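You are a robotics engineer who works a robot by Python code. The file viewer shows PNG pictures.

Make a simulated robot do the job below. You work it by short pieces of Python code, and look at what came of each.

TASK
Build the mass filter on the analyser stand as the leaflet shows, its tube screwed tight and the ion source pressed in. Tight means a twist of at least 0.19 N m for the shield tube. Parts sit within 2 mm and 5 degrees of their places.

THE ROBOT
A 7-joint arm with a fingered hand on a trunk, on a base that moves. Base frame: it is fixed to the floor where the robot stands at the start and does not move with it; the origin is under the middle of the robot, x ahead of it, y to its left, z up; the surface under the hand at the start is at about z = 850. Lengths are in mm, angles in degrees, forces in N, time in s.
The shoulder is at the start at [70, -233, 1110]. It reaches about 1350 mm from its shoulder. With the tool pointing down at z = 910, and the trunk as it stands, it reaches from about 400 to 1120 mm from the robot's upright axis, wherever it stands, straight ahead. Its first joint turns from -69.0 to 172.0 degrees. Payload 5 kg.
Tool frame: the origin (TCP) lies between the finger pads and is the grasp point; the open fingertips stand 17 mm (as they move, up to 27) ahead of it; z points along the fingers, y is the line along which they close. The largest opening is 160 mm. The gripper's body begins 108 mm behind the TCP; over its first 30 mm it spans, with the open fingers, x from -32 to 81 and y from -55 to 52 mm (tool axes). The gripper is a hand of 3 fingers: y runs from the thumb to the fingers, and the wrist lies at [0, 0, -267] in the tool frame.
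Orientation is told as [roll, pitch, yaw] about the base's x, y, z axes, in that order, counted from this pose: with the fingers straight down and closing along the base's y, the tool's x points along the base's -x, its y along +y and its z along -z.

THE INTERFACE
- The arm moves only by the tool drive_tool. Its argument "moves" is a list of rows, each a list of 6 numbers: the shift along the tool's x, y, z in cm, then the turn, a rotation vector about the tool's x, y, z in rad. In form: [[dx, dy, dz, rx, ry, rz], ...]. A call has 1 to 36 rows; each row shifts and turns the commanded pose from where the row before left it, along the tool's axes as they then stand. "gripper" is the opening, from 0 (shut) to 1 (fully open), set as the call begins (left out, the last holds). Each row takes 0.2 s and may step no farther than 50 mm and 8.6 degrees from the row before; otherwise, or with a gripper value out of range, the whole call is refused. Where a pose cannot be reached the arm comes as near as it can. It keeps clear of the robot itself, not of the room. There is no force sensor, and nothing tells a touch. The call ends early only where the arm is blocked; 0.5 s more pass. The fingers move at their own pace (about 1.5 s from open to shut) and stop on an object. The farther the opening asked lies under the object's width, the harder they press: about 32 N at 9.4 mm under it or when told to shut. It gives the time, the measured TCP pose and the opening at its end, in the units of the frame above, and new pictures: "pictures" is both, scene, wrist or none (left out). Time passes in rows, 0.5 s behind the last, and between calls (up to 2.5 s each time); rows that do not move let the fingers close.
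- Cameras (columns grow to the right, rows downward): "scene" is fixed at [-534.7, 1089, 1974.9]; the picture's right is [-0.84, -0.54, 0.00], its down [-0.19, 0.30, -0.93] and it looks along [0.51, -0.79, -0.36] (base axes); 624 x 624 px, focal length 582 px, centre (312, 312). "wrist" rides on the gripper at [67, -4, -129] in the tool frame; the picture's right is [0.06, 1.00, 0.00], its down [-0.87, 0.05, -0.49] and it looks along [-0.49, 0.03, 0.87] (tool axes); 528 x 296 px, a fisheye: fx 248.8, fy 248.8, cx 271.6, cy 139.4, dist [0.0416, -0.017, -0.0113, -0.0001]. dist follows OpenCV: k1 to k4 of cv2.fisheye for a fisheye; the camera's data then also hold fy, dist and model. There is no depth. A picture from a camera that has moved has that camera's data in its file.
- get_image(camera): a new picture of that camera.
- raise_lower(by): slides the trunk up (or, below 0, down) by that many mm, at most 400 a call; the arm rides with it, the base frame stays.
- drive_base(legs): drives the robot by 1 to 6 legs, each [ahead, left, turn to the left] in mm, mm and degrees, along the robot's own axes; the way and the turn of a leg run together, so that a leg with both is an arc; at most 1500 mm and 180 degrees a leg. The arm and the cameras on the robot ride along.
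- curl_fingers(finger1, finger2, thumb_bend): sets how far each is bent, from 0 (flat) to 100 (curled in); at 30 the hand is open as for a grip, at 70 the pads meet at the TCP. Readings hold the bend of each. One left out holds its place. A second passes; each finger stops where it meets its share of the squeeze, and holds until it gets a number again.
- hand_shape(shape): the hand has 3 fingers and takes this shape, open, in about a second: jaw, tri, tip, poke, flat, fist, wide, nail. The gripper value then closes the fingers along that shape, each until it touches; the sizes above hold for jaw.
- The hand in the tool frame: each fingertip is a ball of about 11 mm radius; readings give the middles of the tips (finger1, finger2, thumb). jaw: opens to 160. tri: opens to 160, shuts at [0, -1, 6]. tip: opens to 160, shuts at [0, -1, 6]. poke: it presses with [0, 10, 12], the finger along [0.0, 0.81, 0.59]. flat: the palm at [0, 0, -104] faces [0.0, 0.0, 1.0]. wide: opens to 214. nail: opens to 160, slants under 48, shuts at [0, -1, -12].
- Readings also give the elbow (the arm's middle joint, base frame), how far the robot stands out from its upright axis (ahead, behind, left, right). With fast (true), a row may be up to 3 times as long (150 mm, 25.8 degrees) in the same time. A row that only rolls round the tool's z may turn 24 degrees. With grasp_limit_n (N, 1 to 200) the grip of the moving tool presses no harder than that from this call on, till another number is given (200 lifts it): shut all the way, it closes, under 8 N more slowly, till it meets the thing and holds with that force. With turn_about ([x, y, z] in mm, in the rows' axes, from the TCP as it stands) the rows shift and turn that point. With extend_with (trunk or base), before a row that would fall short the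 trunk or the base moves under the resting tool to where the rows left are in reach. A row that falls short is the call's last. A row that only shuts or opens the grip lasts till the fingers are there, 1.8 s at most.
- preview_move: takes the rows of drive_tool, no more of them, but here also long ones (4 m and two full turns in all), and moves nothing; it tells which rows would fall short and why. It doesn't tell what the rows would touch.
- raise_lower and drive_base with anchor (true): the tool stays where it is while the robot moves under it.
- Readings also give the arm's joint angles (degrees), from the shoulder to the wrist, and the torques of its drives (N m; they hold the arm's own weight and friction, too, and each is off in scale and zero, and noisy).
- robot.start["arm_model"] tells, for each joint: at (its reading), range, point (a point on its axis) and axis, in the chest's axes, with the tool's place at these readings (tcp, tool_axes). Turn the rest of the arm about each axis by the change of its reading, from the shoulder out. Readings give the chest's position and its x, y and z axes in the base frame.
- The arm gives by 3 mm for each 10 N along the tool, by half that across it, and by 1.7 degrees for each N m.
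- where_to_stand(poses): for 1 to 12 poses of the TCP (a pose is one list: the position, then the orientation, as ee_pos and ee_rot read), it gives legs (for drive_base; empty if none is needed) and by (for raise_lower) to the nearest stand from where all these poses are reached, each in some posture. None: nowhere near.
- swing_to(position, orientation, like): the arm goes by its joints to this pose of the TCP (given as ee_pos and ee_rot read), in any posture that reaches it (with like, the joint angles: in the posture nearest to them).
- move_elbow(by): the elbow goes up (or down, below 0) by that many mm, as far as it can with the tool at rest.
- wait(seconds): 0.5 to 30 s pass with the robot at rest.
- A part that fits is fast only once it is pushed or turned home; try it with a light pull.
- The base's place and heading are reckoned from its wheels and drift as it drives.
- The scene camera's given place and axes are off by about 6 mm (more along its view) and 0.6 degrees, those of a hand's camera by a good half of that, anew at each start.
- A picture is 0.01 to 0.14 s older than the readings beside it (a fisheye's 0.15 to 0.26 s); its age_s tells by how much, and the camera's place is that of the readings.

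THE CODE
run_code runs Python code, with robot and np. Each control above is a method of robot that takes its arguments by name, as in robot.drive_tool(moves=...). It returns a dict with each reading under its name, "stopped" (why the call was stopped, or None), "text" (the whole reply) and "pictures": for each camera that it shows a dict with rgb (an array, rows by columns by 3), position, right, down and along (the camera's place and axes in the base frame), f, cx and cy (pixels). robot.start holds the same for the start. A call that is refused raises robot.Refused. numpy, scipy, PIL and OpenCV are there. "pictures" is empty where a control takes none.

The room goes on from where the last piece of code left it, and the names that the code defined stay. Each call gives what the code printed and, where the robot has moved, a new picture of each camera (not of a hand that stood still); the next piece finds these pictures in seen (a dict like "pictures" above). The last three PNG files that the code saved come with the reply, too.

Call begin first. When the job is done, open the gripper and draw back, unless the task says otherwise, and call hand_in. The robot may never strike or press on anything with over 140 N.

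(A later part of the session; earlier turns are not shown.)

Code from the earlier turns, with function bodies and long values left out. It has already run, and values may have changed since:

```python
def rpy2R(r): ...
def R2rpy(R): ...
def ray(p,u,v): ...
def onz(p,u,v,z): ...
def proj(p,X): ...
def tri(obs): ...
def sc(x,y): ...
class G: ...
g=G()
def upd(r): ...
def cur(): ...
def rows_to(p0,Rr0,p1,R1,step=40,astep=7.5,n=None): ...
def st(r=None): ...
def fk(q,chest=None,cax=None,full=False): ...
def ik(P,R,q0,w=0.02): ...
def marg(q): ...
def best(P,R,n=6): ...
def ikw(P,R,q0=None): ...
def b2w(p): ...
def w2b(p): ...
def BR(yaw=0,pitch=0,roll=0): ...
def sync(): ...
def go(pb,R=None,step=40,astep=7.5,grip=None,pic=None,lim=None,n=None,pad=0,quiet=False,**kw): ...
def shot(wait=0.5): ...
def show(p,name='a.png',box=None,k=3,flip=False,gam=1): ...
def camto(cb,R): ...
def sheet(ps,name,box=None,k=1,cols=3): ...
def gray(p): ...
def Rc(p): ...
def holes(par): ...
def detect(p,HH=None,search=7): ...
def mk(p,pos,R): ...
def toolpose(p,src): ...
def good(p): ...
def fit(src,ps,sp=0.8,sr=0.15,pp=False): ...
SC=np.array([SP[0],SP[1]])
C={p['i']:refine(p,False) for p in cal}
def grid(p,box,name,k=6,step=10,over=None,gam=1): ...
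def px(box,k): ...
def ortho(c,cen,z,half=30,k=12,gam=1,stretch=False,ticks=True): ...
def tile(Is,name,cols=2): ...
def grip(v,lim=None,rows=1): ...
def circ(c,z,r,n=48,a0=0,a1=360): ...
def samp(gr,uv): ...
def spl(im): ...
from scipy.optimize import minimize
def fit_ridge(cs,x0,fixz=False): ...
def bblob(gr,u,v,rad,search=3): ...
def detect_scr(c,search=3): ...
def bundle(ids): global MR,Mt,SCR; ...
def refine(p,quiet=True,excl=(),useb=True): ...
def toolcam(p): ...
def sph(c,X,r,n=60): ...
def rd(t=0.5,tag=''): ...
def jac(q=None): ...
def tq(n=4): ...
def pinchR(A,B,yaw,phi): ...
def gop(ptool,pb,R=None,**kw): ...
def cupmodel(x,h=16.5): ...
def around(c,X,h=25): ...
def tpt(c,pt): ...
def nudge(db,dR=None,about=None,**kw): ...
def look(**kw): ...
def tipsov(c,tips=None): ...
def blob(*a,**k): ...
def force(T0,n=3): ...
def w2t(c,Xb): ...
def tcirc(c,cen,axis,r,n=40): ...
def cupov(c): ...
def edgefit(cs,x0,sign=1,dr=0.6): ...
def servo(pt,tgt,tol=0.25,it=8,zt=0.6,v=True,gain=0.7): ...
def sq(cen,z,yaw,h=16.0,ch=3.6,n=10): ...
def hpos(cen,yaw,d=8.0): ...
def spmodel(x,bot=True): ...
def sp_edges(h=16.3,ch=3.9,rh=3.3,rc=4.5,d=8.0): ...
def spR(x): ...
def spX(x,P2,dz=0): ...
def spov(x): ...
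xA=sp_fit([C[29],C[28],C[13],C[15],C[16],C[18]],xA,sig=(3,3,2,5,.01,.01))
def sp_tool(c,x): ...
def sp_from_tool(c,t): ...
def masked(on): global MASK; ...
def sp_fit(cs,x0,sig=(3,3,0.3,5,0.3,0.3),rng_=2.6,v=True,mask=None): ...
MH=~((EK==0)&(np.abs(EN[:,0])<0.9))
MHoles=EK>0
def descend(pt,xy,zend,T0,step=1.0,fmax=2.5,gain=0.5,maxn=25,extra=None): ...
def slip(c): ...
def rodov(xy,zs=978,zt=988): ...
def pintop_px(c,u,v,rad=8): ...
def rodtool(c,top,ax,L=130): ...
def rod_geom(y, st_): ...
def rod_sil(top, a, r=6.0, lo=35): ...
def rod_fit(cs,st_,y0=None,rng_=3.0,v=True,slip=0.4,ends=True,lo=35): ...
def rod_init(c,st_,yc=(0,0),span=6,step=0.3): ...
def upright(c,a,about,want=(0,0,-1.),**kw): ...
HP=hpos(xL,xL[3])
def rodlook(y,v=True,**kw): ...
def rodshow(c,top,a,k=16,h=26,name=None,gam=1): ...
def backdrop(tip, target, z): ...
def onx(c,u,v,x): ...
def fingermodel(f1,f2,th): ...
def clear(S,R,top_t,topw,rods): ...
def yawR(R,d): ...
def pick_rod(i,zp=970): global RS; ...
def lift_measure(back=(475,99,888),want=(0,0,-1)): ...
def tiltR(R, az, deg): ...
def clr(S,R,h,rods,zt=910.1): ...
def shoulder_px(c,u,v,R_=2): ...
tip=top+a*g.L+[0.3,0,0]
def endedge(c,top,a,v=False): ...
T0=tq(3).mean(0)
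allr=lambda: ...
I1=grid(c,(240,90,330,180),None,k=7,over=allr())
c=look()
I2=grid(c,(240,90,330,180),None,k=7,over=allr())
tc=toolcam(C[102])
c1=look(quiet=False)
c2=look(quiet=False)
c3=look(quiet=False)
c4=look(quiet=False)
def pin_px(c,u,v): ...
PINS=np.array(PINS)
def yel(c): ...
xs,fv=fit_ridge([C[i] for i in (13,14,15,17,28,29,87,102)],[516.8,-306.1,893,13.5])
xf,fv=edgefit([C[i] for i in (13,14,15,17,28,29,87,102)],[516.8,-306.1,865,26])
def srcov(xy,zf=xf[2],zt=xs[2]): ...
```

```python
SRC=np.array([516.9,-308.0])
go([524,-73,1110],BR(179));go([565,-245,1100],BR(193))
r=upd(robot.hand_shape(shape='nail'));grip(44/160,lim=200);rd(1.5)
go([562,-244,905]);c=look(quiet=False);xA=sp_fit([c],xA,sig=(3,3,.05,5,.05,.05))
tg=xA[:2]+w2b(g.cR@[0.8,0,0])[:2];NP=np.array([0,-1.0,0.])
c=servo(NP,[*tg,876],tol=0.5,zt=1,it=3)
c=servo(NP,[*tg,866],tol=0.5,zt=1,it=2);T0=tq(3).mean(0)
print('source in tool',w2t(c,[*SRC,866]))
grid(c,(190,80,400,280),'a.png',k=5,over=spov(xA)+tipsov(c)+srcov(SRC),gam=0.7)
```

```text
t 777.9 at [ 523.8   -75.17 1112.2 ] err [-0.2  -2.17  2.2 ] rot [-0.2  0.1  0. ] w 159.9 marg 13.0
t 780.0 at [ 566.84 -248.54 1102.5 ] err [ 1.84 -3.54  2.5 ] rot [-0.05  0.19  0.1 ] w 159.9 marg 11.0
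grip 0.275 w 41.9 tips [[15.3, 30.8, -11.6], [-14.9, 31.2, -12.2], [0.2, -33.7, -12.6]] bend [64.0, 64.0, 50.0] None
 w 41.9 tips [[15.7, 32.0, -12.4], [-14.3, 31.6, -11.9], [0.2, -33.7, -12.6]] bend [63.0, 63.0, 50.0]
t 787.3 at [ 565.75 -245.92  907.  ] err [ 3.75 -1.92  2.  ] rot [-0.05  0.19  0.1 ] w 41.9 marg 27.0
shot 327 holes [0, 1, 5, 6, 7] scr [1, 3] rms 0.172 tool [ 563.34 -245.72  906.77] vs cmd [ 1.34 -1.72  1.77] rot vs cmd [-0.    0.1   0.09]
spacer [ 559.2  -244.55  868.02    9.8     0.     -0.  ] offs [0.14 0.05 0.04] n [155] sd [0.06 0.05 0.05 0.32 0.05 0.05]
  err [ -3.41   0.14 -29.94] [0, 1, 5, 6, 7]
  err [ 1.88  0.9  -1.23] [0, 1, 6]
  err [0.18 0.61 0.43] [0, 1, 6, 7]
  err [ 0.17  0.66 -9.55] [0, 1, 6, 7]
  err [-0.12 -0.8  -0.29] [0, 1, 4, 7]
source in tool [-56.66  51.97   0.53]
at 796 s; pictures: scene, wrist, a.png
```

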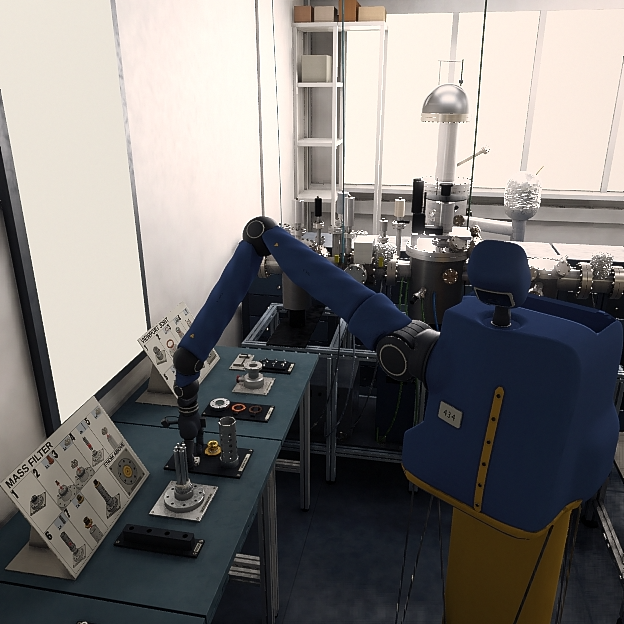

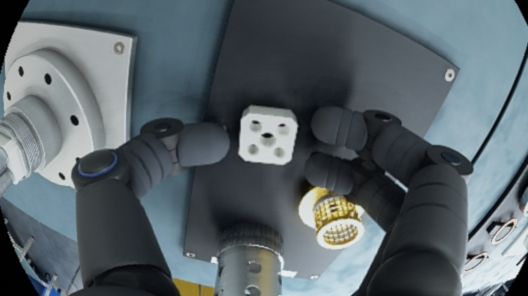

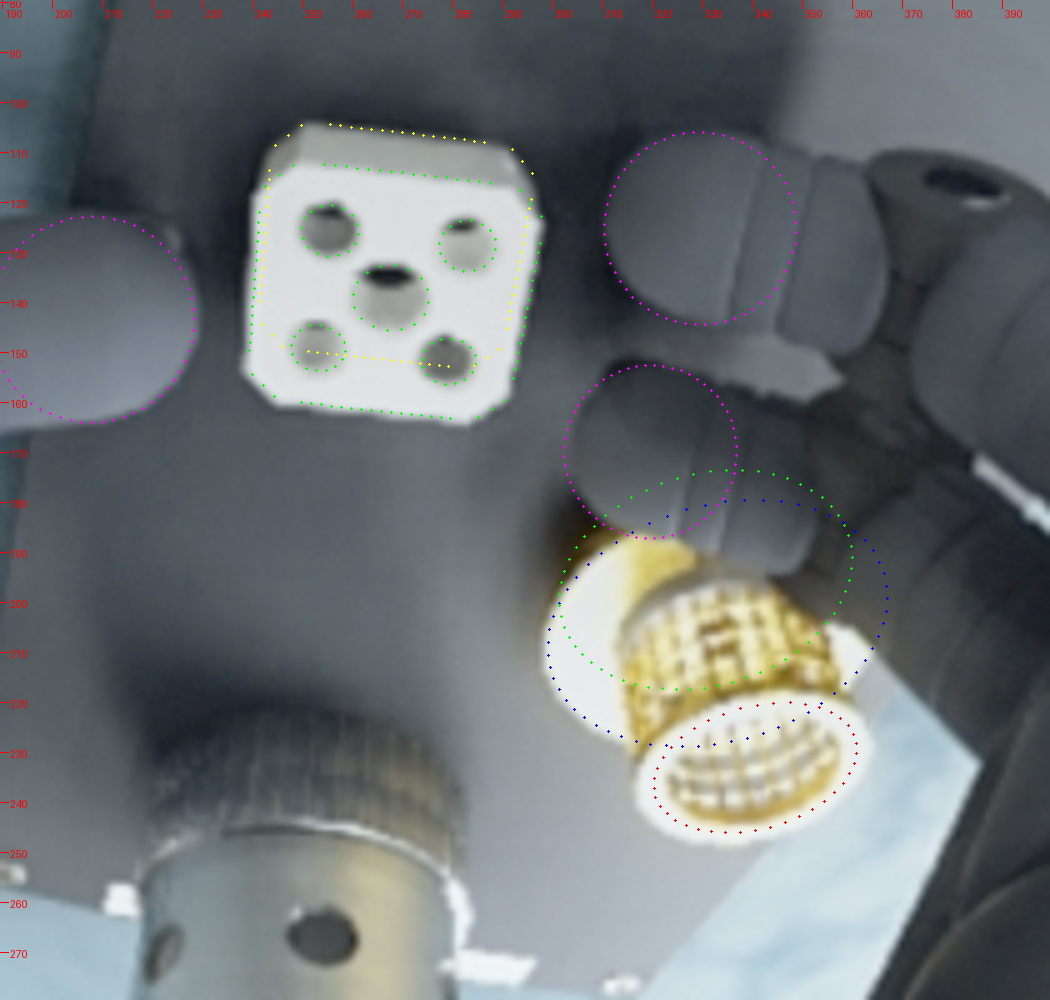

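```python
c=servo(NP,[*tg,857.7],tol=0.5,zt=0.4,it=4);print(force(T0))
grip(0,lim=8);rd(1.0)
c=look(quiet=False);cS=c
xg=sp_fit([c],[*xA[:3],12,0,0],sig=(3,3,.05,5,.1,.1),mask=MH,rng_=3.2);xg=sp_fit([c],np.r_[xg[:2],868.05,xg[3],0,0],sig=(3,3,.05,5,.1,.1),mask=MH);tS=sp_tool(c,xg);print(tS[0])
Ia=grid(c,(205,85,335,200),None,k=7,over=spov(xg)+tipsov(c),gam=0.8)
nudge([0,0,12],step=4);rd(1)
c=look(quiet=False);x0=sp_from_tool(c,tS);print(x0);x1=sp_fit([c],x0,sig=(3,3,.1,5,3,3),mask=MH);print(sp_tool(c,x1)[0])
tile([Ia,grid(c,(205,85,335,200),None,k=7,over=spov(x0)+tipsov(c),gam=0.8)],'a.png',2)
```

```text
err [-0.34 -0.4  -8.36] [0, 1, 4, 6, 7]
  err [-0.07 -0.43 -0.42] [0, 4, 6, 7]
  err [ 0.01 -0.56 -0.33] [0, 4, 7]
  err [-0.17  0.37  0.01] [0, 4]
[-0.43  0.29 -0.31]
grip 0 w 28.2 tips [[15.0, 23.6, -12.2], [-15.7, 24.5, -12.0], [0.8, -25.9, -14.8]] bend [69.0, 69.0, 53.0] None
 w 26.4 tips [[15.3, 23.6, -11.8], [-15.1, 22.4, -12.3], [0.0, -26.6, -13.0]] bend [70.0, 69.0, 53.0]
shot 337 holes [0, 4] scr [1] rms 0.223 tool [ 560.41 -245.79  857.75] vs cmd [ 0.15 -2.39  2.35] rot vs cmd [-0.04  0.11  0.09]
spacer [ 558.79 -245.91  868.02    6.62    0.      0.02] offs [-0.05 -0.    0.03] n [108] sd [0.06 0.06 0.05 0.3  0.1  0.1 ]
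spacer [ 558.81 -245.91  868.05    6.6     0.      0.02] offs [-0.05 -0.    0.03] n [108] sd [0.06 0.06 0.05 0.3  0.1  0.1 ]
[ -1.6   -0.24 -10.29]
 w 26.0 tips [[14.3, 22.0, -12.4], [-15.1, 22.4, -12.3], [0.0, -26.6, -13.0]] bend [70.0, 70.0, 53.0]
shot 338 holes [0, 1, 4, 6, 7] scr [1, 3] rms 0.218 tool [ 560.38 -246.19  869.25] vs cmd [ 0.12 -2.79  1.85] rot vs cmd [-0.07  0.11  0.11]
[ 558.78 -246.3   879.54    6.62   -0.02    0.02]
spacer [ 558.65 -246.16  879.49    6.46    0.04    2.21] offs [-0.15  0.04  0.01] n [110] sd [0.09 0.06 0.12 0.42 0.97 0.73]
[ -1.7   -0.41 -10.24]
at 806 s; pictures: scene, wrist, a.png
```

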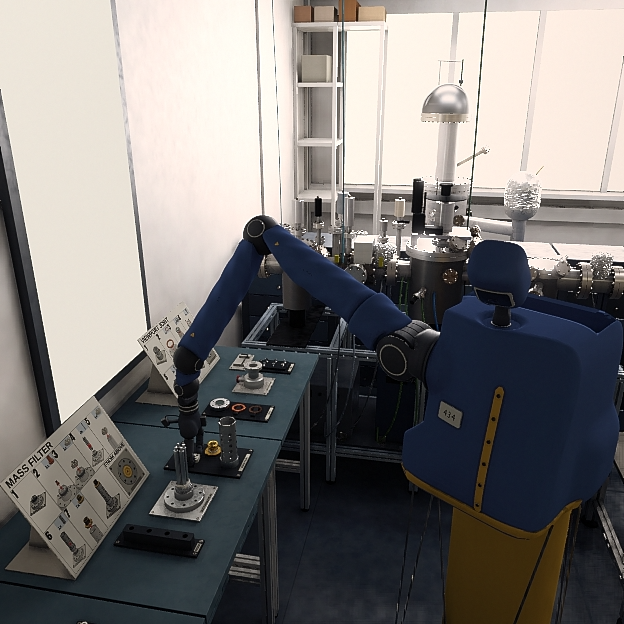

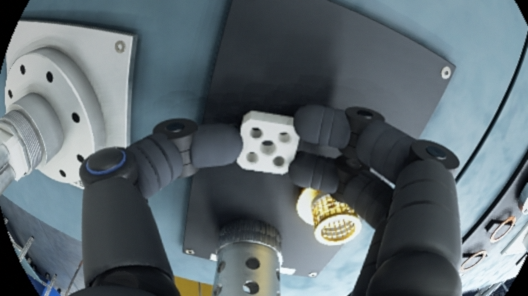

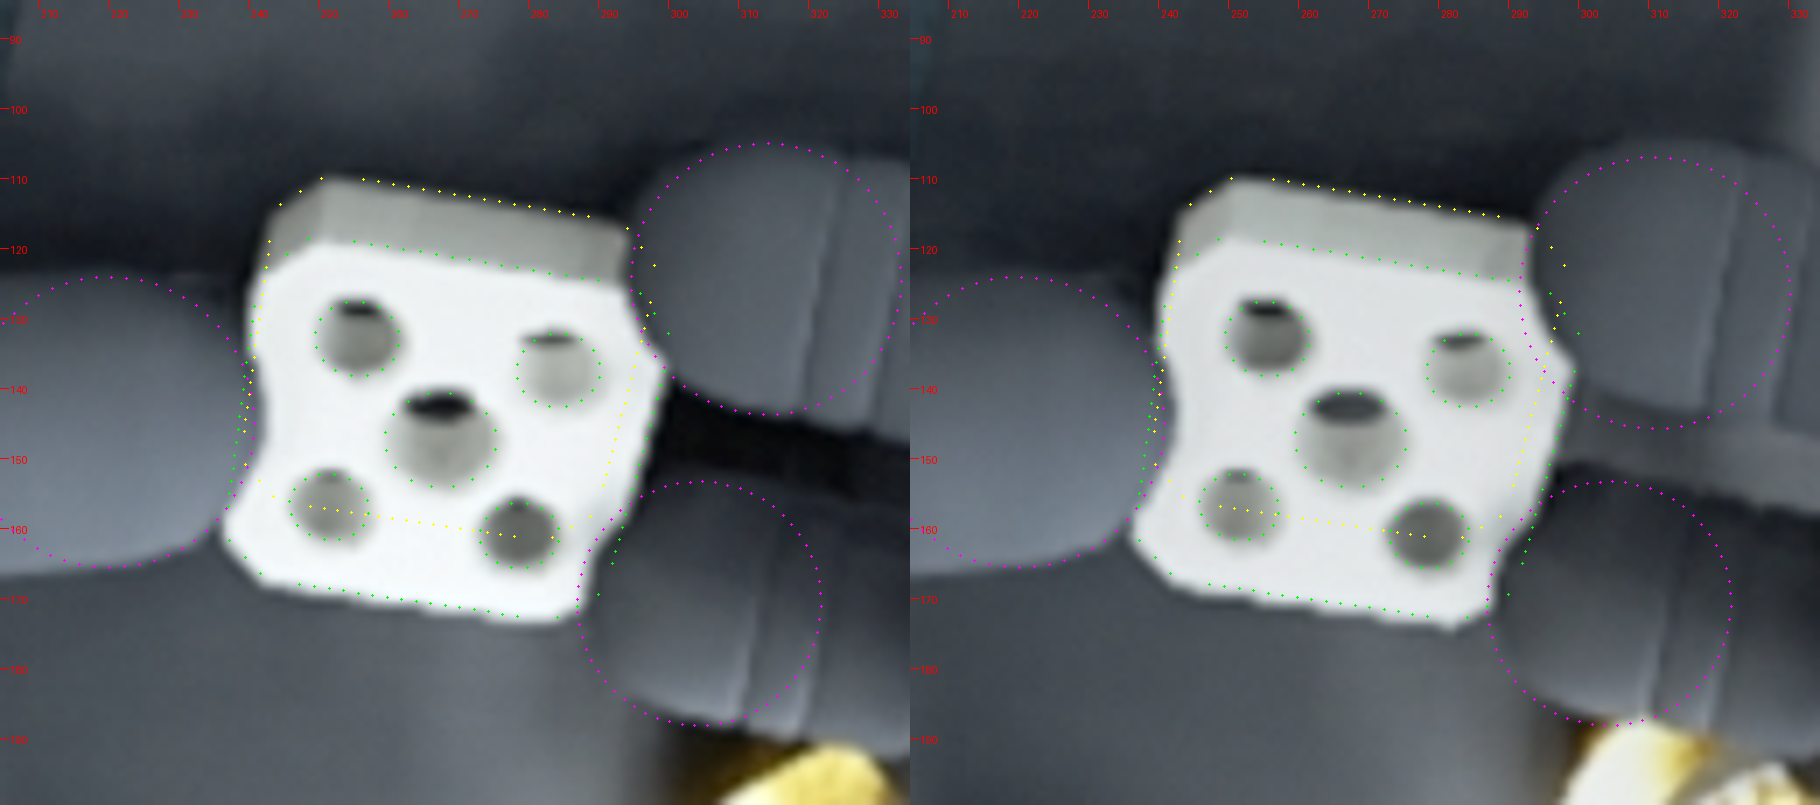

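```python
nudge([40,-10,0],step=8)
c=look();e=857.75-tpt(c,[0,0,0])[2];nudge([0,0,e+2],step=3);T0=tq(2).mean(0);nudge([0,0,-2]);print(force(T0))
c=look(quiet=False);x0=sp_from_tool(c,tS)
grip(44/160);rd(1);nudge([0,0,4]);c=look(quiet=False)
xA=sp_fit([c],np.r_[x0[:2],868.05,x0[3],0,0],sig=(3,3,.05,5,.05,.05))
gop(NP,w2b(g.cp+g.cR@NP),yawR(g.cR,(xA[3]+180)-193.1),astep=2)
c=servo(NP,[*xA[:2],857.6],tol=0.4,zt=0.4,it=5)
x=sp_fit([c],xA,sig=(3,3,.05,5,.05,.05));print(sp_tool(c,x))
grip(0,lim=8);rd(1.0)
c=look(quiet=False);cS=c
xg=sp_fit([c],x,sig=(3,3,.05,5,.1,.1),mask=MH,rng_=3.2);xg=sp_fit([c],np.r_[xg[:2],868.05,xg[3],0,0],sig=(3,3,.05,5,.1,.1),mask=MH);tS=sp_tool(c,xg);print(tS)
sp_fit([c],xg,sig=(3,3,.1,5,3,3),mask=MH)
Ia=grid(c,(205,85,335,200),None,k=7,over=spov(xg)+tipsov(c),gam=0.8)
nudge([0,0,12],step=4);rd(1)
c=look(quiet=False);x0=sp_from_tool(c,tS);print(x0);x1=sp_fit([c],x0,sig=(3,3,.1,5,3,3),mask=MH);print(sp_tool(c,x1)[0])
tile([Ia,grid(c,(205,85,335,200),None,k=7,over=spov(x0)+tipsov(c),gam=0.8)],'a.png',2)
```

```text
[ 0.62 -0.05 -0.98]
shot 340 holes [0, 4, 5, 6, 7] scr [1] rms 0.258 tool [ 599.86 -256.36  858.54] vs cmd [-0.4  -2.96  2.38] rot vs cmd [0.01 0.08 0.09]
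grip 0.275 w 46.6 tips [[15.2, 32.1, -12.2], [-15.1, 31.5, -12.2], [0.1, -34.2, -13.5]] bend [63.0, 63.0, 50.0] None
 w 46.7 tips [[15.2, 32.1, -12.2], [-15.1, 31.5, -12.2], [0.1, -34.2, -13.5]] bend [63.0, 63.0, 50.0]
shot 341 holes [0, 4, 7] scr [1] rms 0.075 tool [ 599.61 -256.24  861.94] vs cmd [-0.65 -2.84  1.77] rot vs cmd [-0.08  0.14  0.13]
spacer [ 597.91 -255.82  868.05    6.38    0.      0.  ] offs [0.08 0.04 0.09] n [156] sd [0.06 0.04 0.05 0.26 0.05 0.05]
t 817.3 at [ 602.61 -255.99  862.  ] err [ 2.47 -2.57  1.84] rot [0.   0.   0.22] w 46.7 marg 32.0
  err [-1.85 -1.04 -4.53] [0, 7]
  err [ 0.31 -0.74  0.1 ] [0, 7]
  err [-0.53  0.23 -0.18] [0, 7]
  err [ 0.22 -0.65 -0.36] [0, 7]
  err [0.1  0.69 0.39] [0, 7]
spacer [ 597.81 -255.85  868.04    6.66    0.      0.  ] offs [ 0.08  0.04 -0.08] n [154] sd [0.06 0.04 0.05 0.26 0.05 0.05]
(array([  0.08,  -1.66, -10.84]), array([[ 1., -0.,  0.],
       [-0., -1., -0.],
       [ 0.,  0., -1.]]))
grip 0 w 25.6 tips [[14.9, 21.8, -12.0], [-15.2, 23.1, -11.4], [-0.3, -27.3, -14.1]] bend [70.0, 69.0, 52.0] None
 w 25.7 tips [[14.9, 21.8, -12.0], [-14.6, 22.5, -12.3], [0.1, -27.4, -13.6]] bend [70.0, 70.0, 52.0]
shot 347 holes [0, 4, 6, 7] scr [0, 1] rms 0.212 tool [ 597.93 -257.76  857.13] vs cmd [-0.36 -2.5   1.8 ] rot vs cmd [ 0.06 -0.03  0.26]
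spacer [ 597.87 -256.33  868.04    6.12   -0.      0.  ] offs [-0.09 -0.01 -0.02] n [109] sd [0.06 0.05 0.05 0.29 0.1  0.1 ]
spacer [ 597.87 -256.33  868.04    6.11   -0.      0.  ] offs [-0.09 -0.01 -0.02] n [109] sd [0.06 0.05 0.05 0.29 0.1  0.1 ]
(array([  0.11,  -1.44, -10.91]), array([[ 1.  ,  0.01,  0.  ],
       [ 0.01, -1.  , -0.  ],
       [ 0.  ,  0.  , -1.  ]]))
spacer [ 597.84 -256.33  868.01    6.26   -0.6     0.17] offs [-0.09 -0.01 -0.02] n [110] sd [0.08 0.05 0.11 0.42 0.99 0.67]
 w 25.6 tips [[14.9, 21.8, -12.0], [-14.6, 22.5, -12.3], [0.1, -27.4, -13.6]] bend [70.0, 70.0, 52.0]
shot 348 holes [0, 7] scr [0, 1, 3] rms 0.168 tool [ 597.91 -258.07  868.28] vs cmd [-0.39 -2.8   0.95] rot vs cmd [ 0.05 -0.05  0.24]
[ 597.84 -256.63  879.19    6.09   -0.02   -0.02]
spacer [ 597.83 -256.63  879.16    6.38   -0.99    0.31] offs [-0.13 -0.02 -0.04] n [111] sd [0.08 0.05 0.11 0.43 1.03 0.69]
[  0.1   -1.44 -10.88]
at 828 s; pictures: scene, wrist, a.png
```

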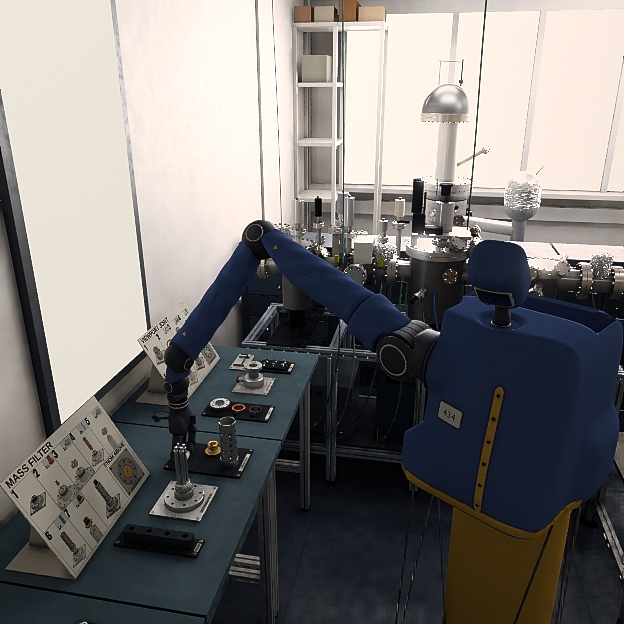

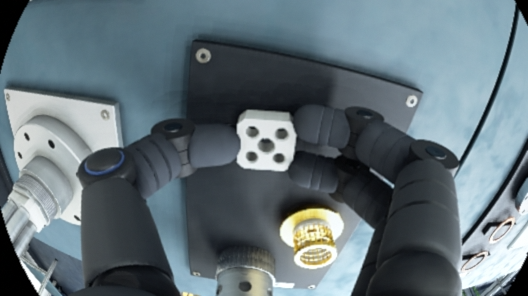

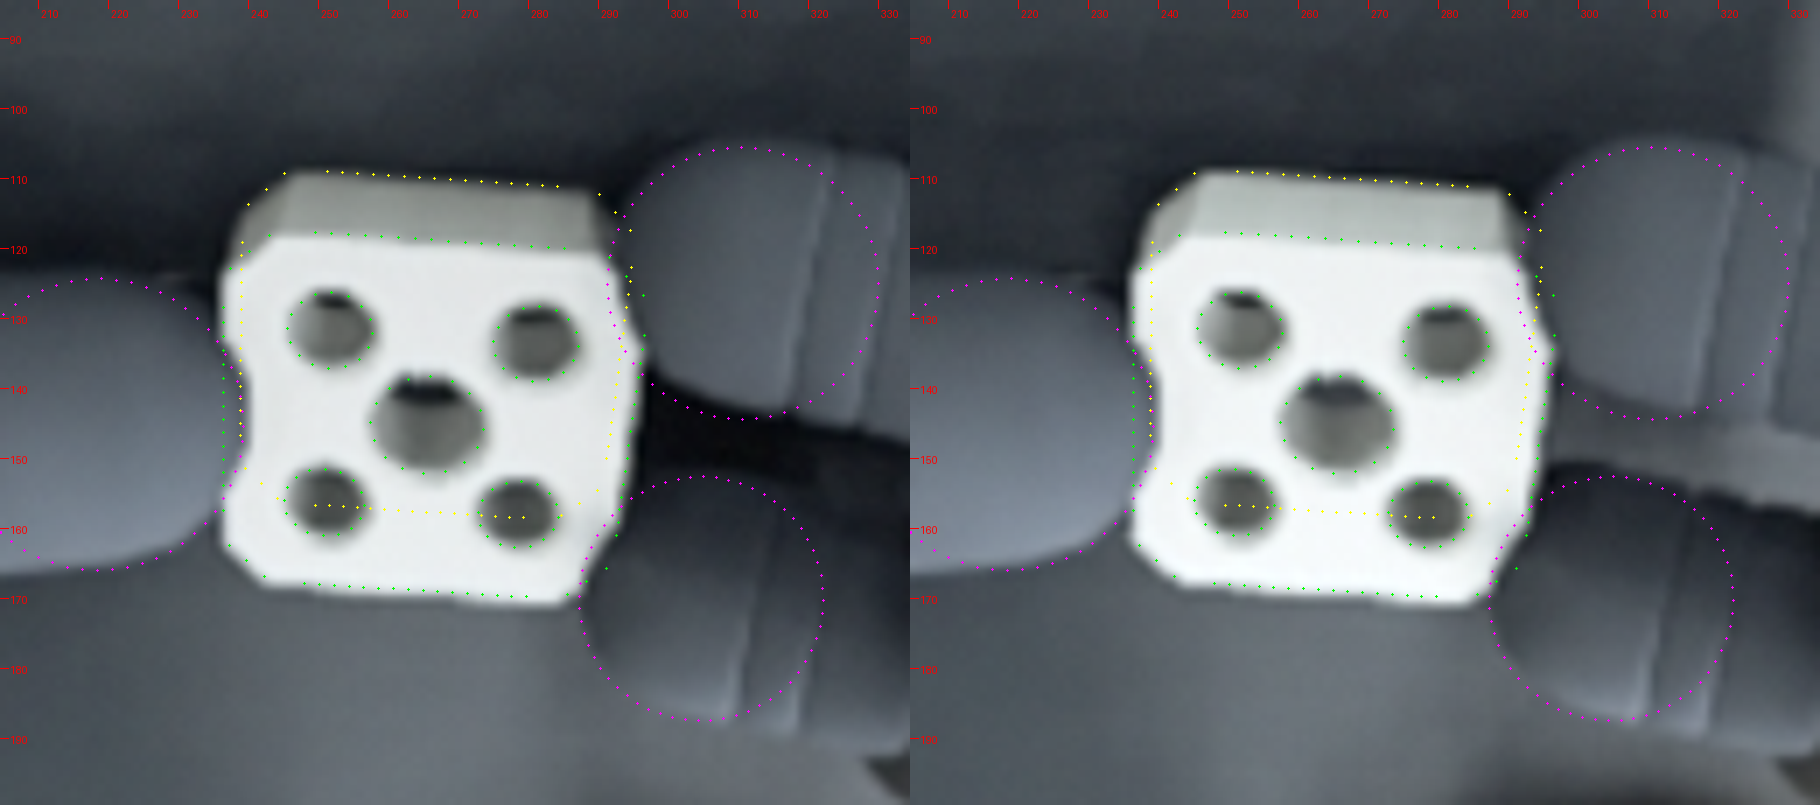

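```python
sp_bot=tS[0]-12*tS[1][:,2];PC=PINS[:,:2].mean(0);print(PC)
nudge([0,0,200],step=15)
Rs=yawR(g.cR,-1.0-x0[3])
gop(sp_bot,[PC[0],PC[1],1068],Rs,step=15)
c=look(quiet=False);x0=sp_from_tool(c,tS);print(x0)
nudge([0,0,0],[-x0[4],-x0[5],-1.0-x0[3]],sp_bot)
nudge(np.r_[PC+[10,0],1050]-tpt(c,sp_bot),step=6)
c=look(quiet=False);x0=sp_from_tool(c,tS);print(x0);x1=sp_fit([c],x0,sig=(3,3,.1,5,.5,.5),mask=MH)
pinov=lambda:sum([rodov(p[:2],1031,1041.3) for p in PINS],[])
I1=grid(c,(215,80,325,200),None,k=8,over=spov(x0)+pinov())
nudge(np.r_[PC+[-14,0],1050]-tpt(c,sp_bot),step=6)
c=look(quiet=False);x0=sp_from_tool(c,tS);print(x0);x1=sp_fit([c],x0,sig=(3,3,.1,5,.5,.5),mask=MH)
for i in (0,3): print(w2b(onz(c,*pin_px(c,*proj(c,b2w([*PINS[i][:2],1041.3]))[0]),1041.3))[:2]-PINS[i][:2])
tile([I1,grid(c,(215,80,325,200),None,k=8,over=spov(x0)+pinov())],'a.png',2)
```

```text
[522.48 -72.63]
t 834.2 at [ 524.37  -76.16 1071.  ] err [ 2.01 -2.11  1.91] rot [ 0.   0.1 -0.1] w 25.6 marg 18.0
shot 349 holes [0, 1, 2, 5, 6, 7] scr [1] rms 0.128 tool [ 522.2   -74.61 1070.74] vs cmd [-0.16 -0.56  1.65] rot vs cmd [ 0.09  0.17 -0.15]
[ 522.37  -73.19 1081.65   -1.39    0.02    0.22]
shot 350 holes [0, 1, 2, 5, 6, 7] scr [1] rms 0.09 tool [ 532.74  -74.33 1050.63] vs cmd [ 0.22 -0.83  1.2 ] rot vs cmd [-0.29 -0.11 -0.  ]
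[ 532.8   -72.82 1061.53   -0.85   -0.38   -0.29]
spacer [ 533.35  -72.39 1061.5    -1.5    -1.17   -0.12] offs [ 0.6  -0.03 -0.01] n [91] sd [0.08 0.06 0.11 0.4  0.77 0.44]
shot 351 holes [0, 1, 2, 5, 6, 7] scr [1] rms 0.114 tool [ 508.34  -74.67 1051.47] vs cmd [ 0.19 -1.45  1.57] rot vs cmd [-0.27 -0.12 -0.01]
[ 508.39  -73.18 1062.37   -0.86   -0.35   -0.3 ]
spacer [ 508.95  -72.77 1062.35   -1.42   -1.11   -0.08] offs [ 0.59 -0.01 -0.03] n [95] sd [0.08 0.05 0.1  0.37 0.74 0.44]
[ 0.54 -0.32]
[0.36 0.16]
at 839 s; pictures: scene, wrist, a.png
```

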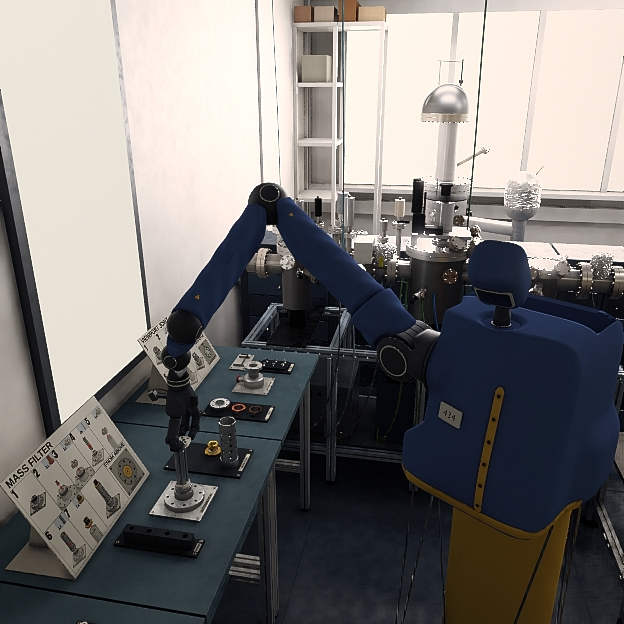

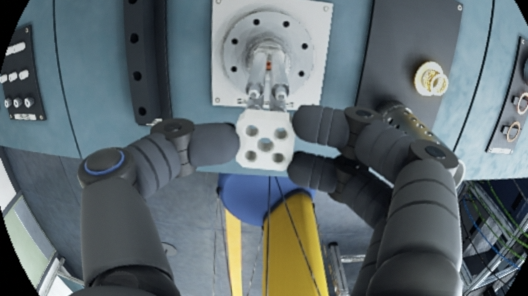

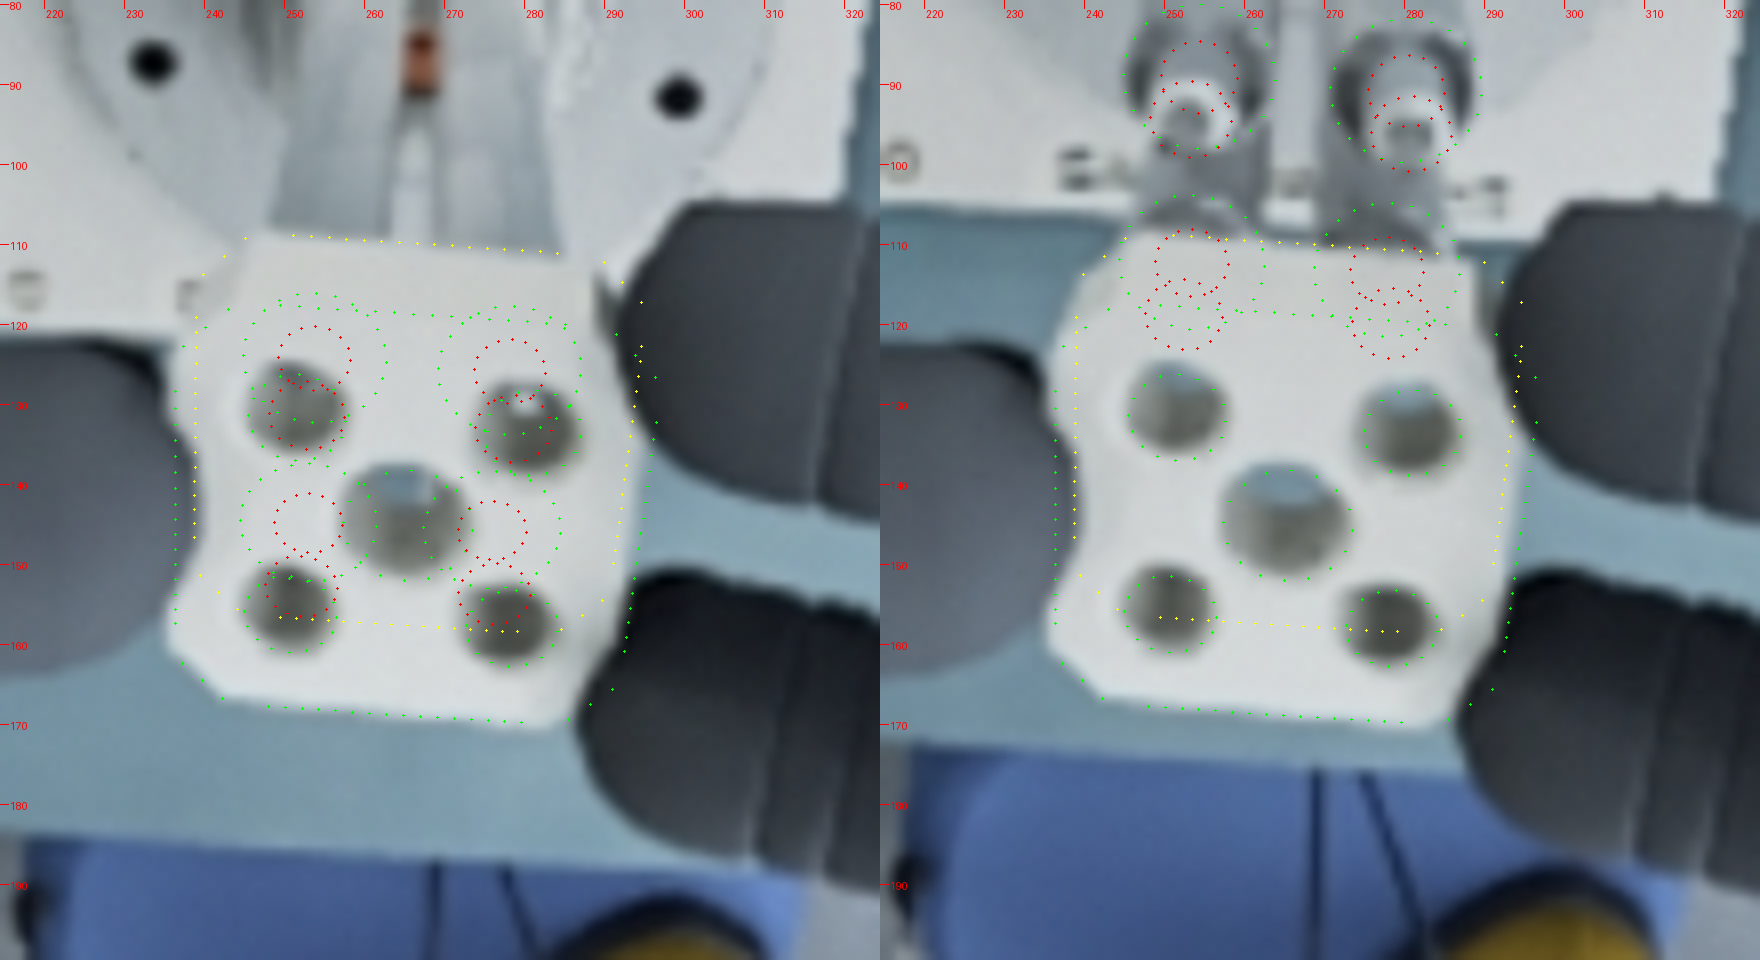

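```python
print(sp_bot, tS, PC)
st()
```

```text
[ 0.1  -1.43  1.09] (array([  0.11,  -1.44, -10.91]), array([[ 1.  ,  0.01,  0.  ],
       [ 0.01, -1.  , -0.  ],
       [ 0.  ,  0.  , -1.  ]])) [522.48 -72.63]
t 839.0 pos [499.4, 125.9, 1050.8] rot [0.3, 0.3, -157.9] w 25.7 stop None q [-6.1, 128.6, -21.9, 119.1, -47.1, 20.0, -92.5]
at 839 s; pictures: none, as the robot has not moved
```

```python
c=look(quiet=False)
x0=sp_from_tool(c,tS);x1=sp_fit([c],x0,sig=(3,3,.1,5,.5,.5),mask=MHoles)
print(x0,x1)
print('tool offset of real vs pred', c['TR'].T@b2w(x1[:3]-x0[:3]))
sp_b2=np.array(sp_bot)+np.array([0,-0.3,0])
c=servo(sp_b2,[*PC,1046.5])
x0=sp_from_tool(c,tS);x1=sp_fit([c],x0,sig=(3,3,.1,5,.5,.5),mask=MHoles)
print(x0,x1)
box=around(c,b2w([*PC,1050]),60)
tile([grid(c,box,None,7),grid(c,box,None,7,over=spov(x1)+pinov())],'a.png')
```

```text
shot 352 holes [0, 1, 2, 5, 6, 7] scr [1] rms 0.097 tool [ 508.2   -74.7  1051.49] vs cmd [ 0.05 -1.48  1.59] rot vs cmd [-0.27 -0.12 -0.01]
spacer [ 508.83  -72.79 1062.36   -1.49   -1.06   -0.34] offs [ 0.   -0.03 -0.01] n [76] sd [0.08 0.05 0.11 0.38 0.75 0.41]
[ 508.25  -73.2  1062.39   -0.86   -0.36   -0.29] [ 508.83  -72.79 1062.36   -1.49   -1.06   -0.34]
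tool offset of real vs pred [ 0.57 -0.42  0.03]
  err [14.18  0.36 -3.88] [0, 1, 2, 5, 6, 7]
  err [0.19 0.07 0.07] [0, 1, 2, 5, 6, 7]
spacer [ 522.96  -72.81 1058.39   -1.38   -0.86   -0.48] offs [ 0.   -0.02 -0.01] n [77] sd [0.08 0.05 0.11 0.36 0.65 0.43]
[ 522.23  -72.92 1058.43   -0.86   -0.37   -0.29] [ 522.96  -72.81 1058.39   -1.38   -0.86   -0.48]
at 842 s; pictures: scene, wrist, a.png
```

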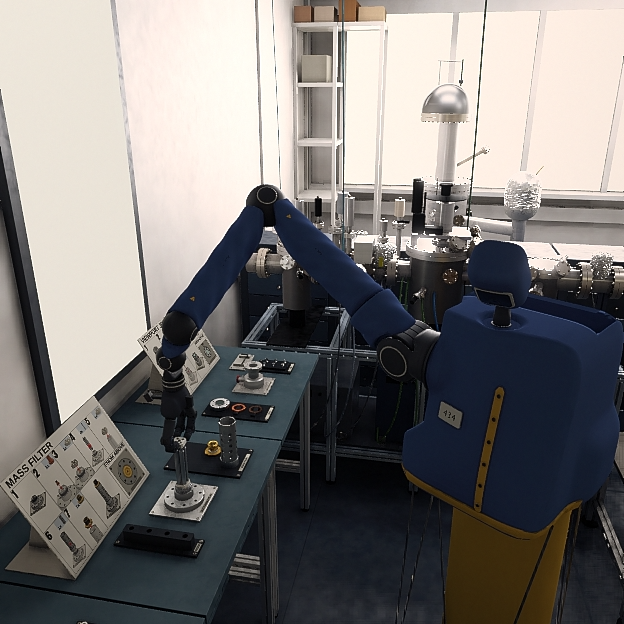

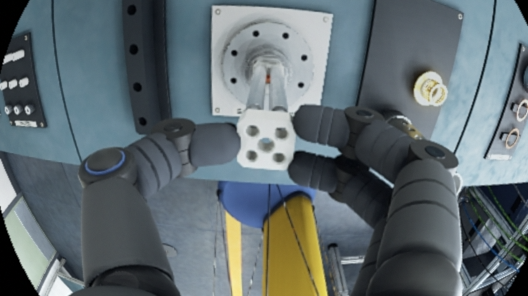

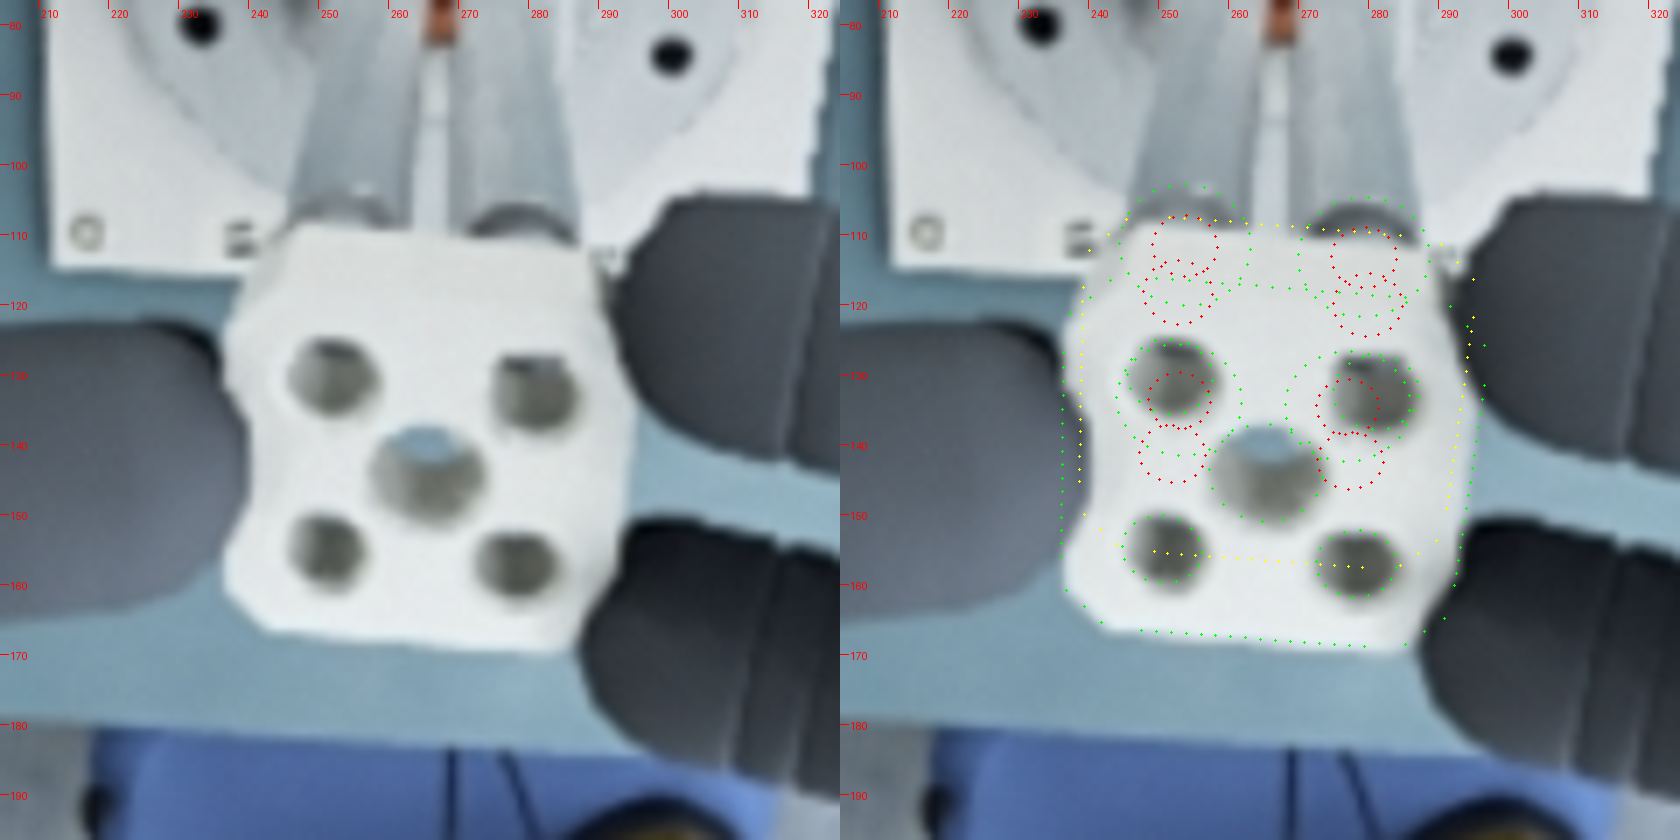

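```python
nudge([0,0,0],[0,0,0.3],sp_b2)
c=servo(sp_b2,[*PC,1043.2])
T0=tq(4).mean(0)
c=descend(sp_b2,PC,1036.5,T0,extra=slip)
x0=sp_from_tool(c,tS);x1=sp_fit([c],x0,sig=(3,3,.1,5,.5,.5),mask=MHoles)
print(x0,x1)
box=around(c,b2w([*PC,1045]),60)
tile([grid(c,box,None,7),grid(c,box,None,7,over=spov(x1)+pinov())],'a.png')
```

```text
err [ 0.15 -0.02 -3.21] [0, 1, 2, 5, 6, 7]
  err [ 0.35 -0.61  0.17] [0, 1, 2, 5, 6, 7]
  err [ 0.3  -0.58 -0.03] [0, 1, 2, 5, 6, 7]
  err [-0.43  0.33 -0.33] [0, 1, 2, 5, 6, 7]
  err [-0.46  0.31 -0.4 ] [0, 1, 2, 5, 6, 7]
  err [0.32 0.24 0.14] [0, 1, 2, 5, 6, 7]
  err [0.29 0.25 0.11] [0, 1, 2, 5, 6, 7]
  err [0.29 0.23 0.12] [0, 1, 2, 5, 6, 7]
[ 522.72  -71.64 1041.95] F [ 0.73  0.79 -0.43] [0, 1, 2, 5, 6, 7] [ 0.76  0.13 -0.51]
[ 522.44  -72.79 1041.36] F [-0.04 -0.02  0.47] [0, 1, 2, 5, 6, 7] [ 0.74  0.09 -0.69]
[ 522.29  -72.95 1040.62] F [ 1.38  0.62 -1.08] [0, 1, 2, 5, 6, 7] [ 0.73  0.11 -0.53]
[ 523.09  -72.06 1038.88] F [ 1.2   0.47 -0.46] [0, 1, 2, 5, 6, 7] [ 0.73  0.1  -0.54]
[ 522.72  -73.32 1038.39] F [ 0.03 -0.63  0.59] [0, 1, 2, 5, 6, 7] [ 0.66 -0.16 -0.65]
[ 521.94  -72.35 1037.55] F [ 0.53  0.26 -0.5 ] [0, 1, 2, 5, 6, 7] [ 0.68 -0.19 -0.71]
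[ 522.77  -72.38 1036.61] F [ 0.7   0.7  -0.44] [0, 1, 2, 5, 6, 7] [ 0.61 -0.13 -0.44]
[ 522.26  -72.64 1035.13] F [-0.5   0.18  0.91] [0, 1, 2, 5, 6, 7] [ 0.62 -0.13 -0.49]
spacer [ 522.82  -73.   1047.07   -1.33   -0.07   -0.4 ] offs [ 0.   -0.06  0.02] n [79] sd [0.09 0.05 0.12 0.33 0.52 0.41]
[ 522.2   -72.87 1047.13   -0.83   -0.37   -0.28] [ 522.82  -73.   1047.07   -1.33   -0.07   -0.4 ]
at 862 s; pictures: scene, wrist, a.png
```

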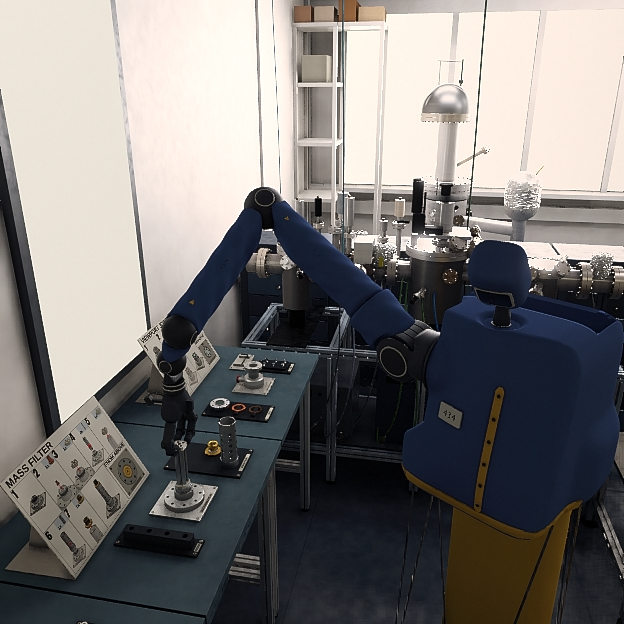

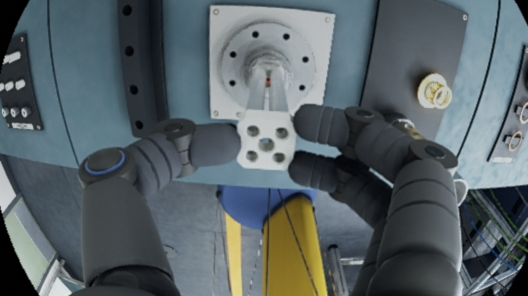

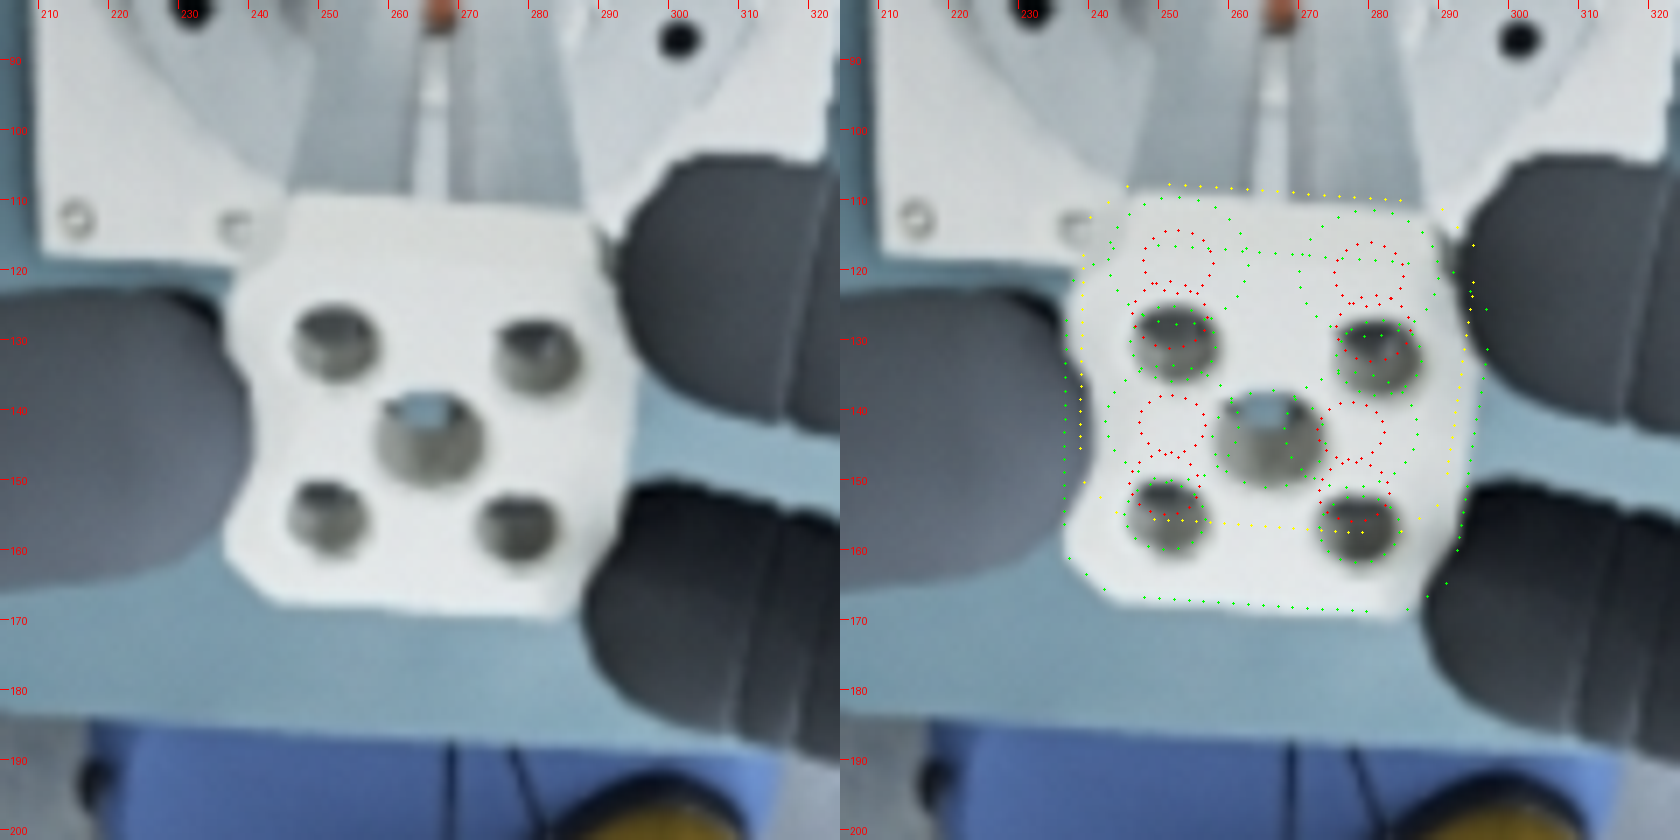

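```python
c=descend(sp_b2,PC,1029.3,T0,extra=slip,fmax=3.0)
x0=sp_from_tool(c,tS);x1=sp_fit([c],x0,sig=(3,3,.1,5,.5,.5),mask=MHoles)
print(x0,x1)
box=around(c,b2w([*PC,1045]),60)
tile([grid(c,box,None,7),grid(c,box,None,7,over=spov(x1)+pinov())],'a.png')
```

```text
[ 522.9   -72.54 1034.38] F [-0.24 -0.36  1.28] [0, 1, 2, 5, 6, 7] [ 0.69  0.39 -0.83]
[ 522.3   -72.9  1033.13] F [-0.36 -0.8   1.19] [0, 1, 2, 5, 6, 7] [ 0.75  0.52 -1.42]
[ 522.86  -72.81 1032.21] F [-0.49 -0.46  0.79] [0, 1, 2, 5, 6, 7] [ 0.69  0.21 -0.71]
[ 522.12  -72.43 1031.46] F [-0.49 -0.54 -0.62] [0, 1, 2, 5, 6, 7] [ 0.47  0.04 -0.47]
[ 522.28  -72.49 1030.6 ] F [-0.29  0.58 -1.55] [0, 1, 2, 5, 6, 7] [ 0.31 -0.21 -0.42]
[ 522.76  -72.42 1030.07] F [ 0.41 -0.67 -2.81] [0, 1, 2, 5, 6, 7] [-0.05 -0.29 -0.63]
[ 522.19  -72.47 1029.78] F [-0.4   0.73 -4.67] [0, 1, 2, 5, 6, 7] [-0.11 -0.07 -0.67]
spacer [ 521.99  -72.77 1041.77   -1.51   -0.31    0.06] offs [-0.   -0.38 -0.01] n [76] sd [0.08 0.05 0.1  0.32 0.44 0.53]
[ 522.1   -72.7  1041.78   -0.84   -0.35   -0.4 ] [ 521.99  -72.77 1041.77   -1.51   -0.31    0.06]
at 873 s; pictures: scene, wrist, a.png
```

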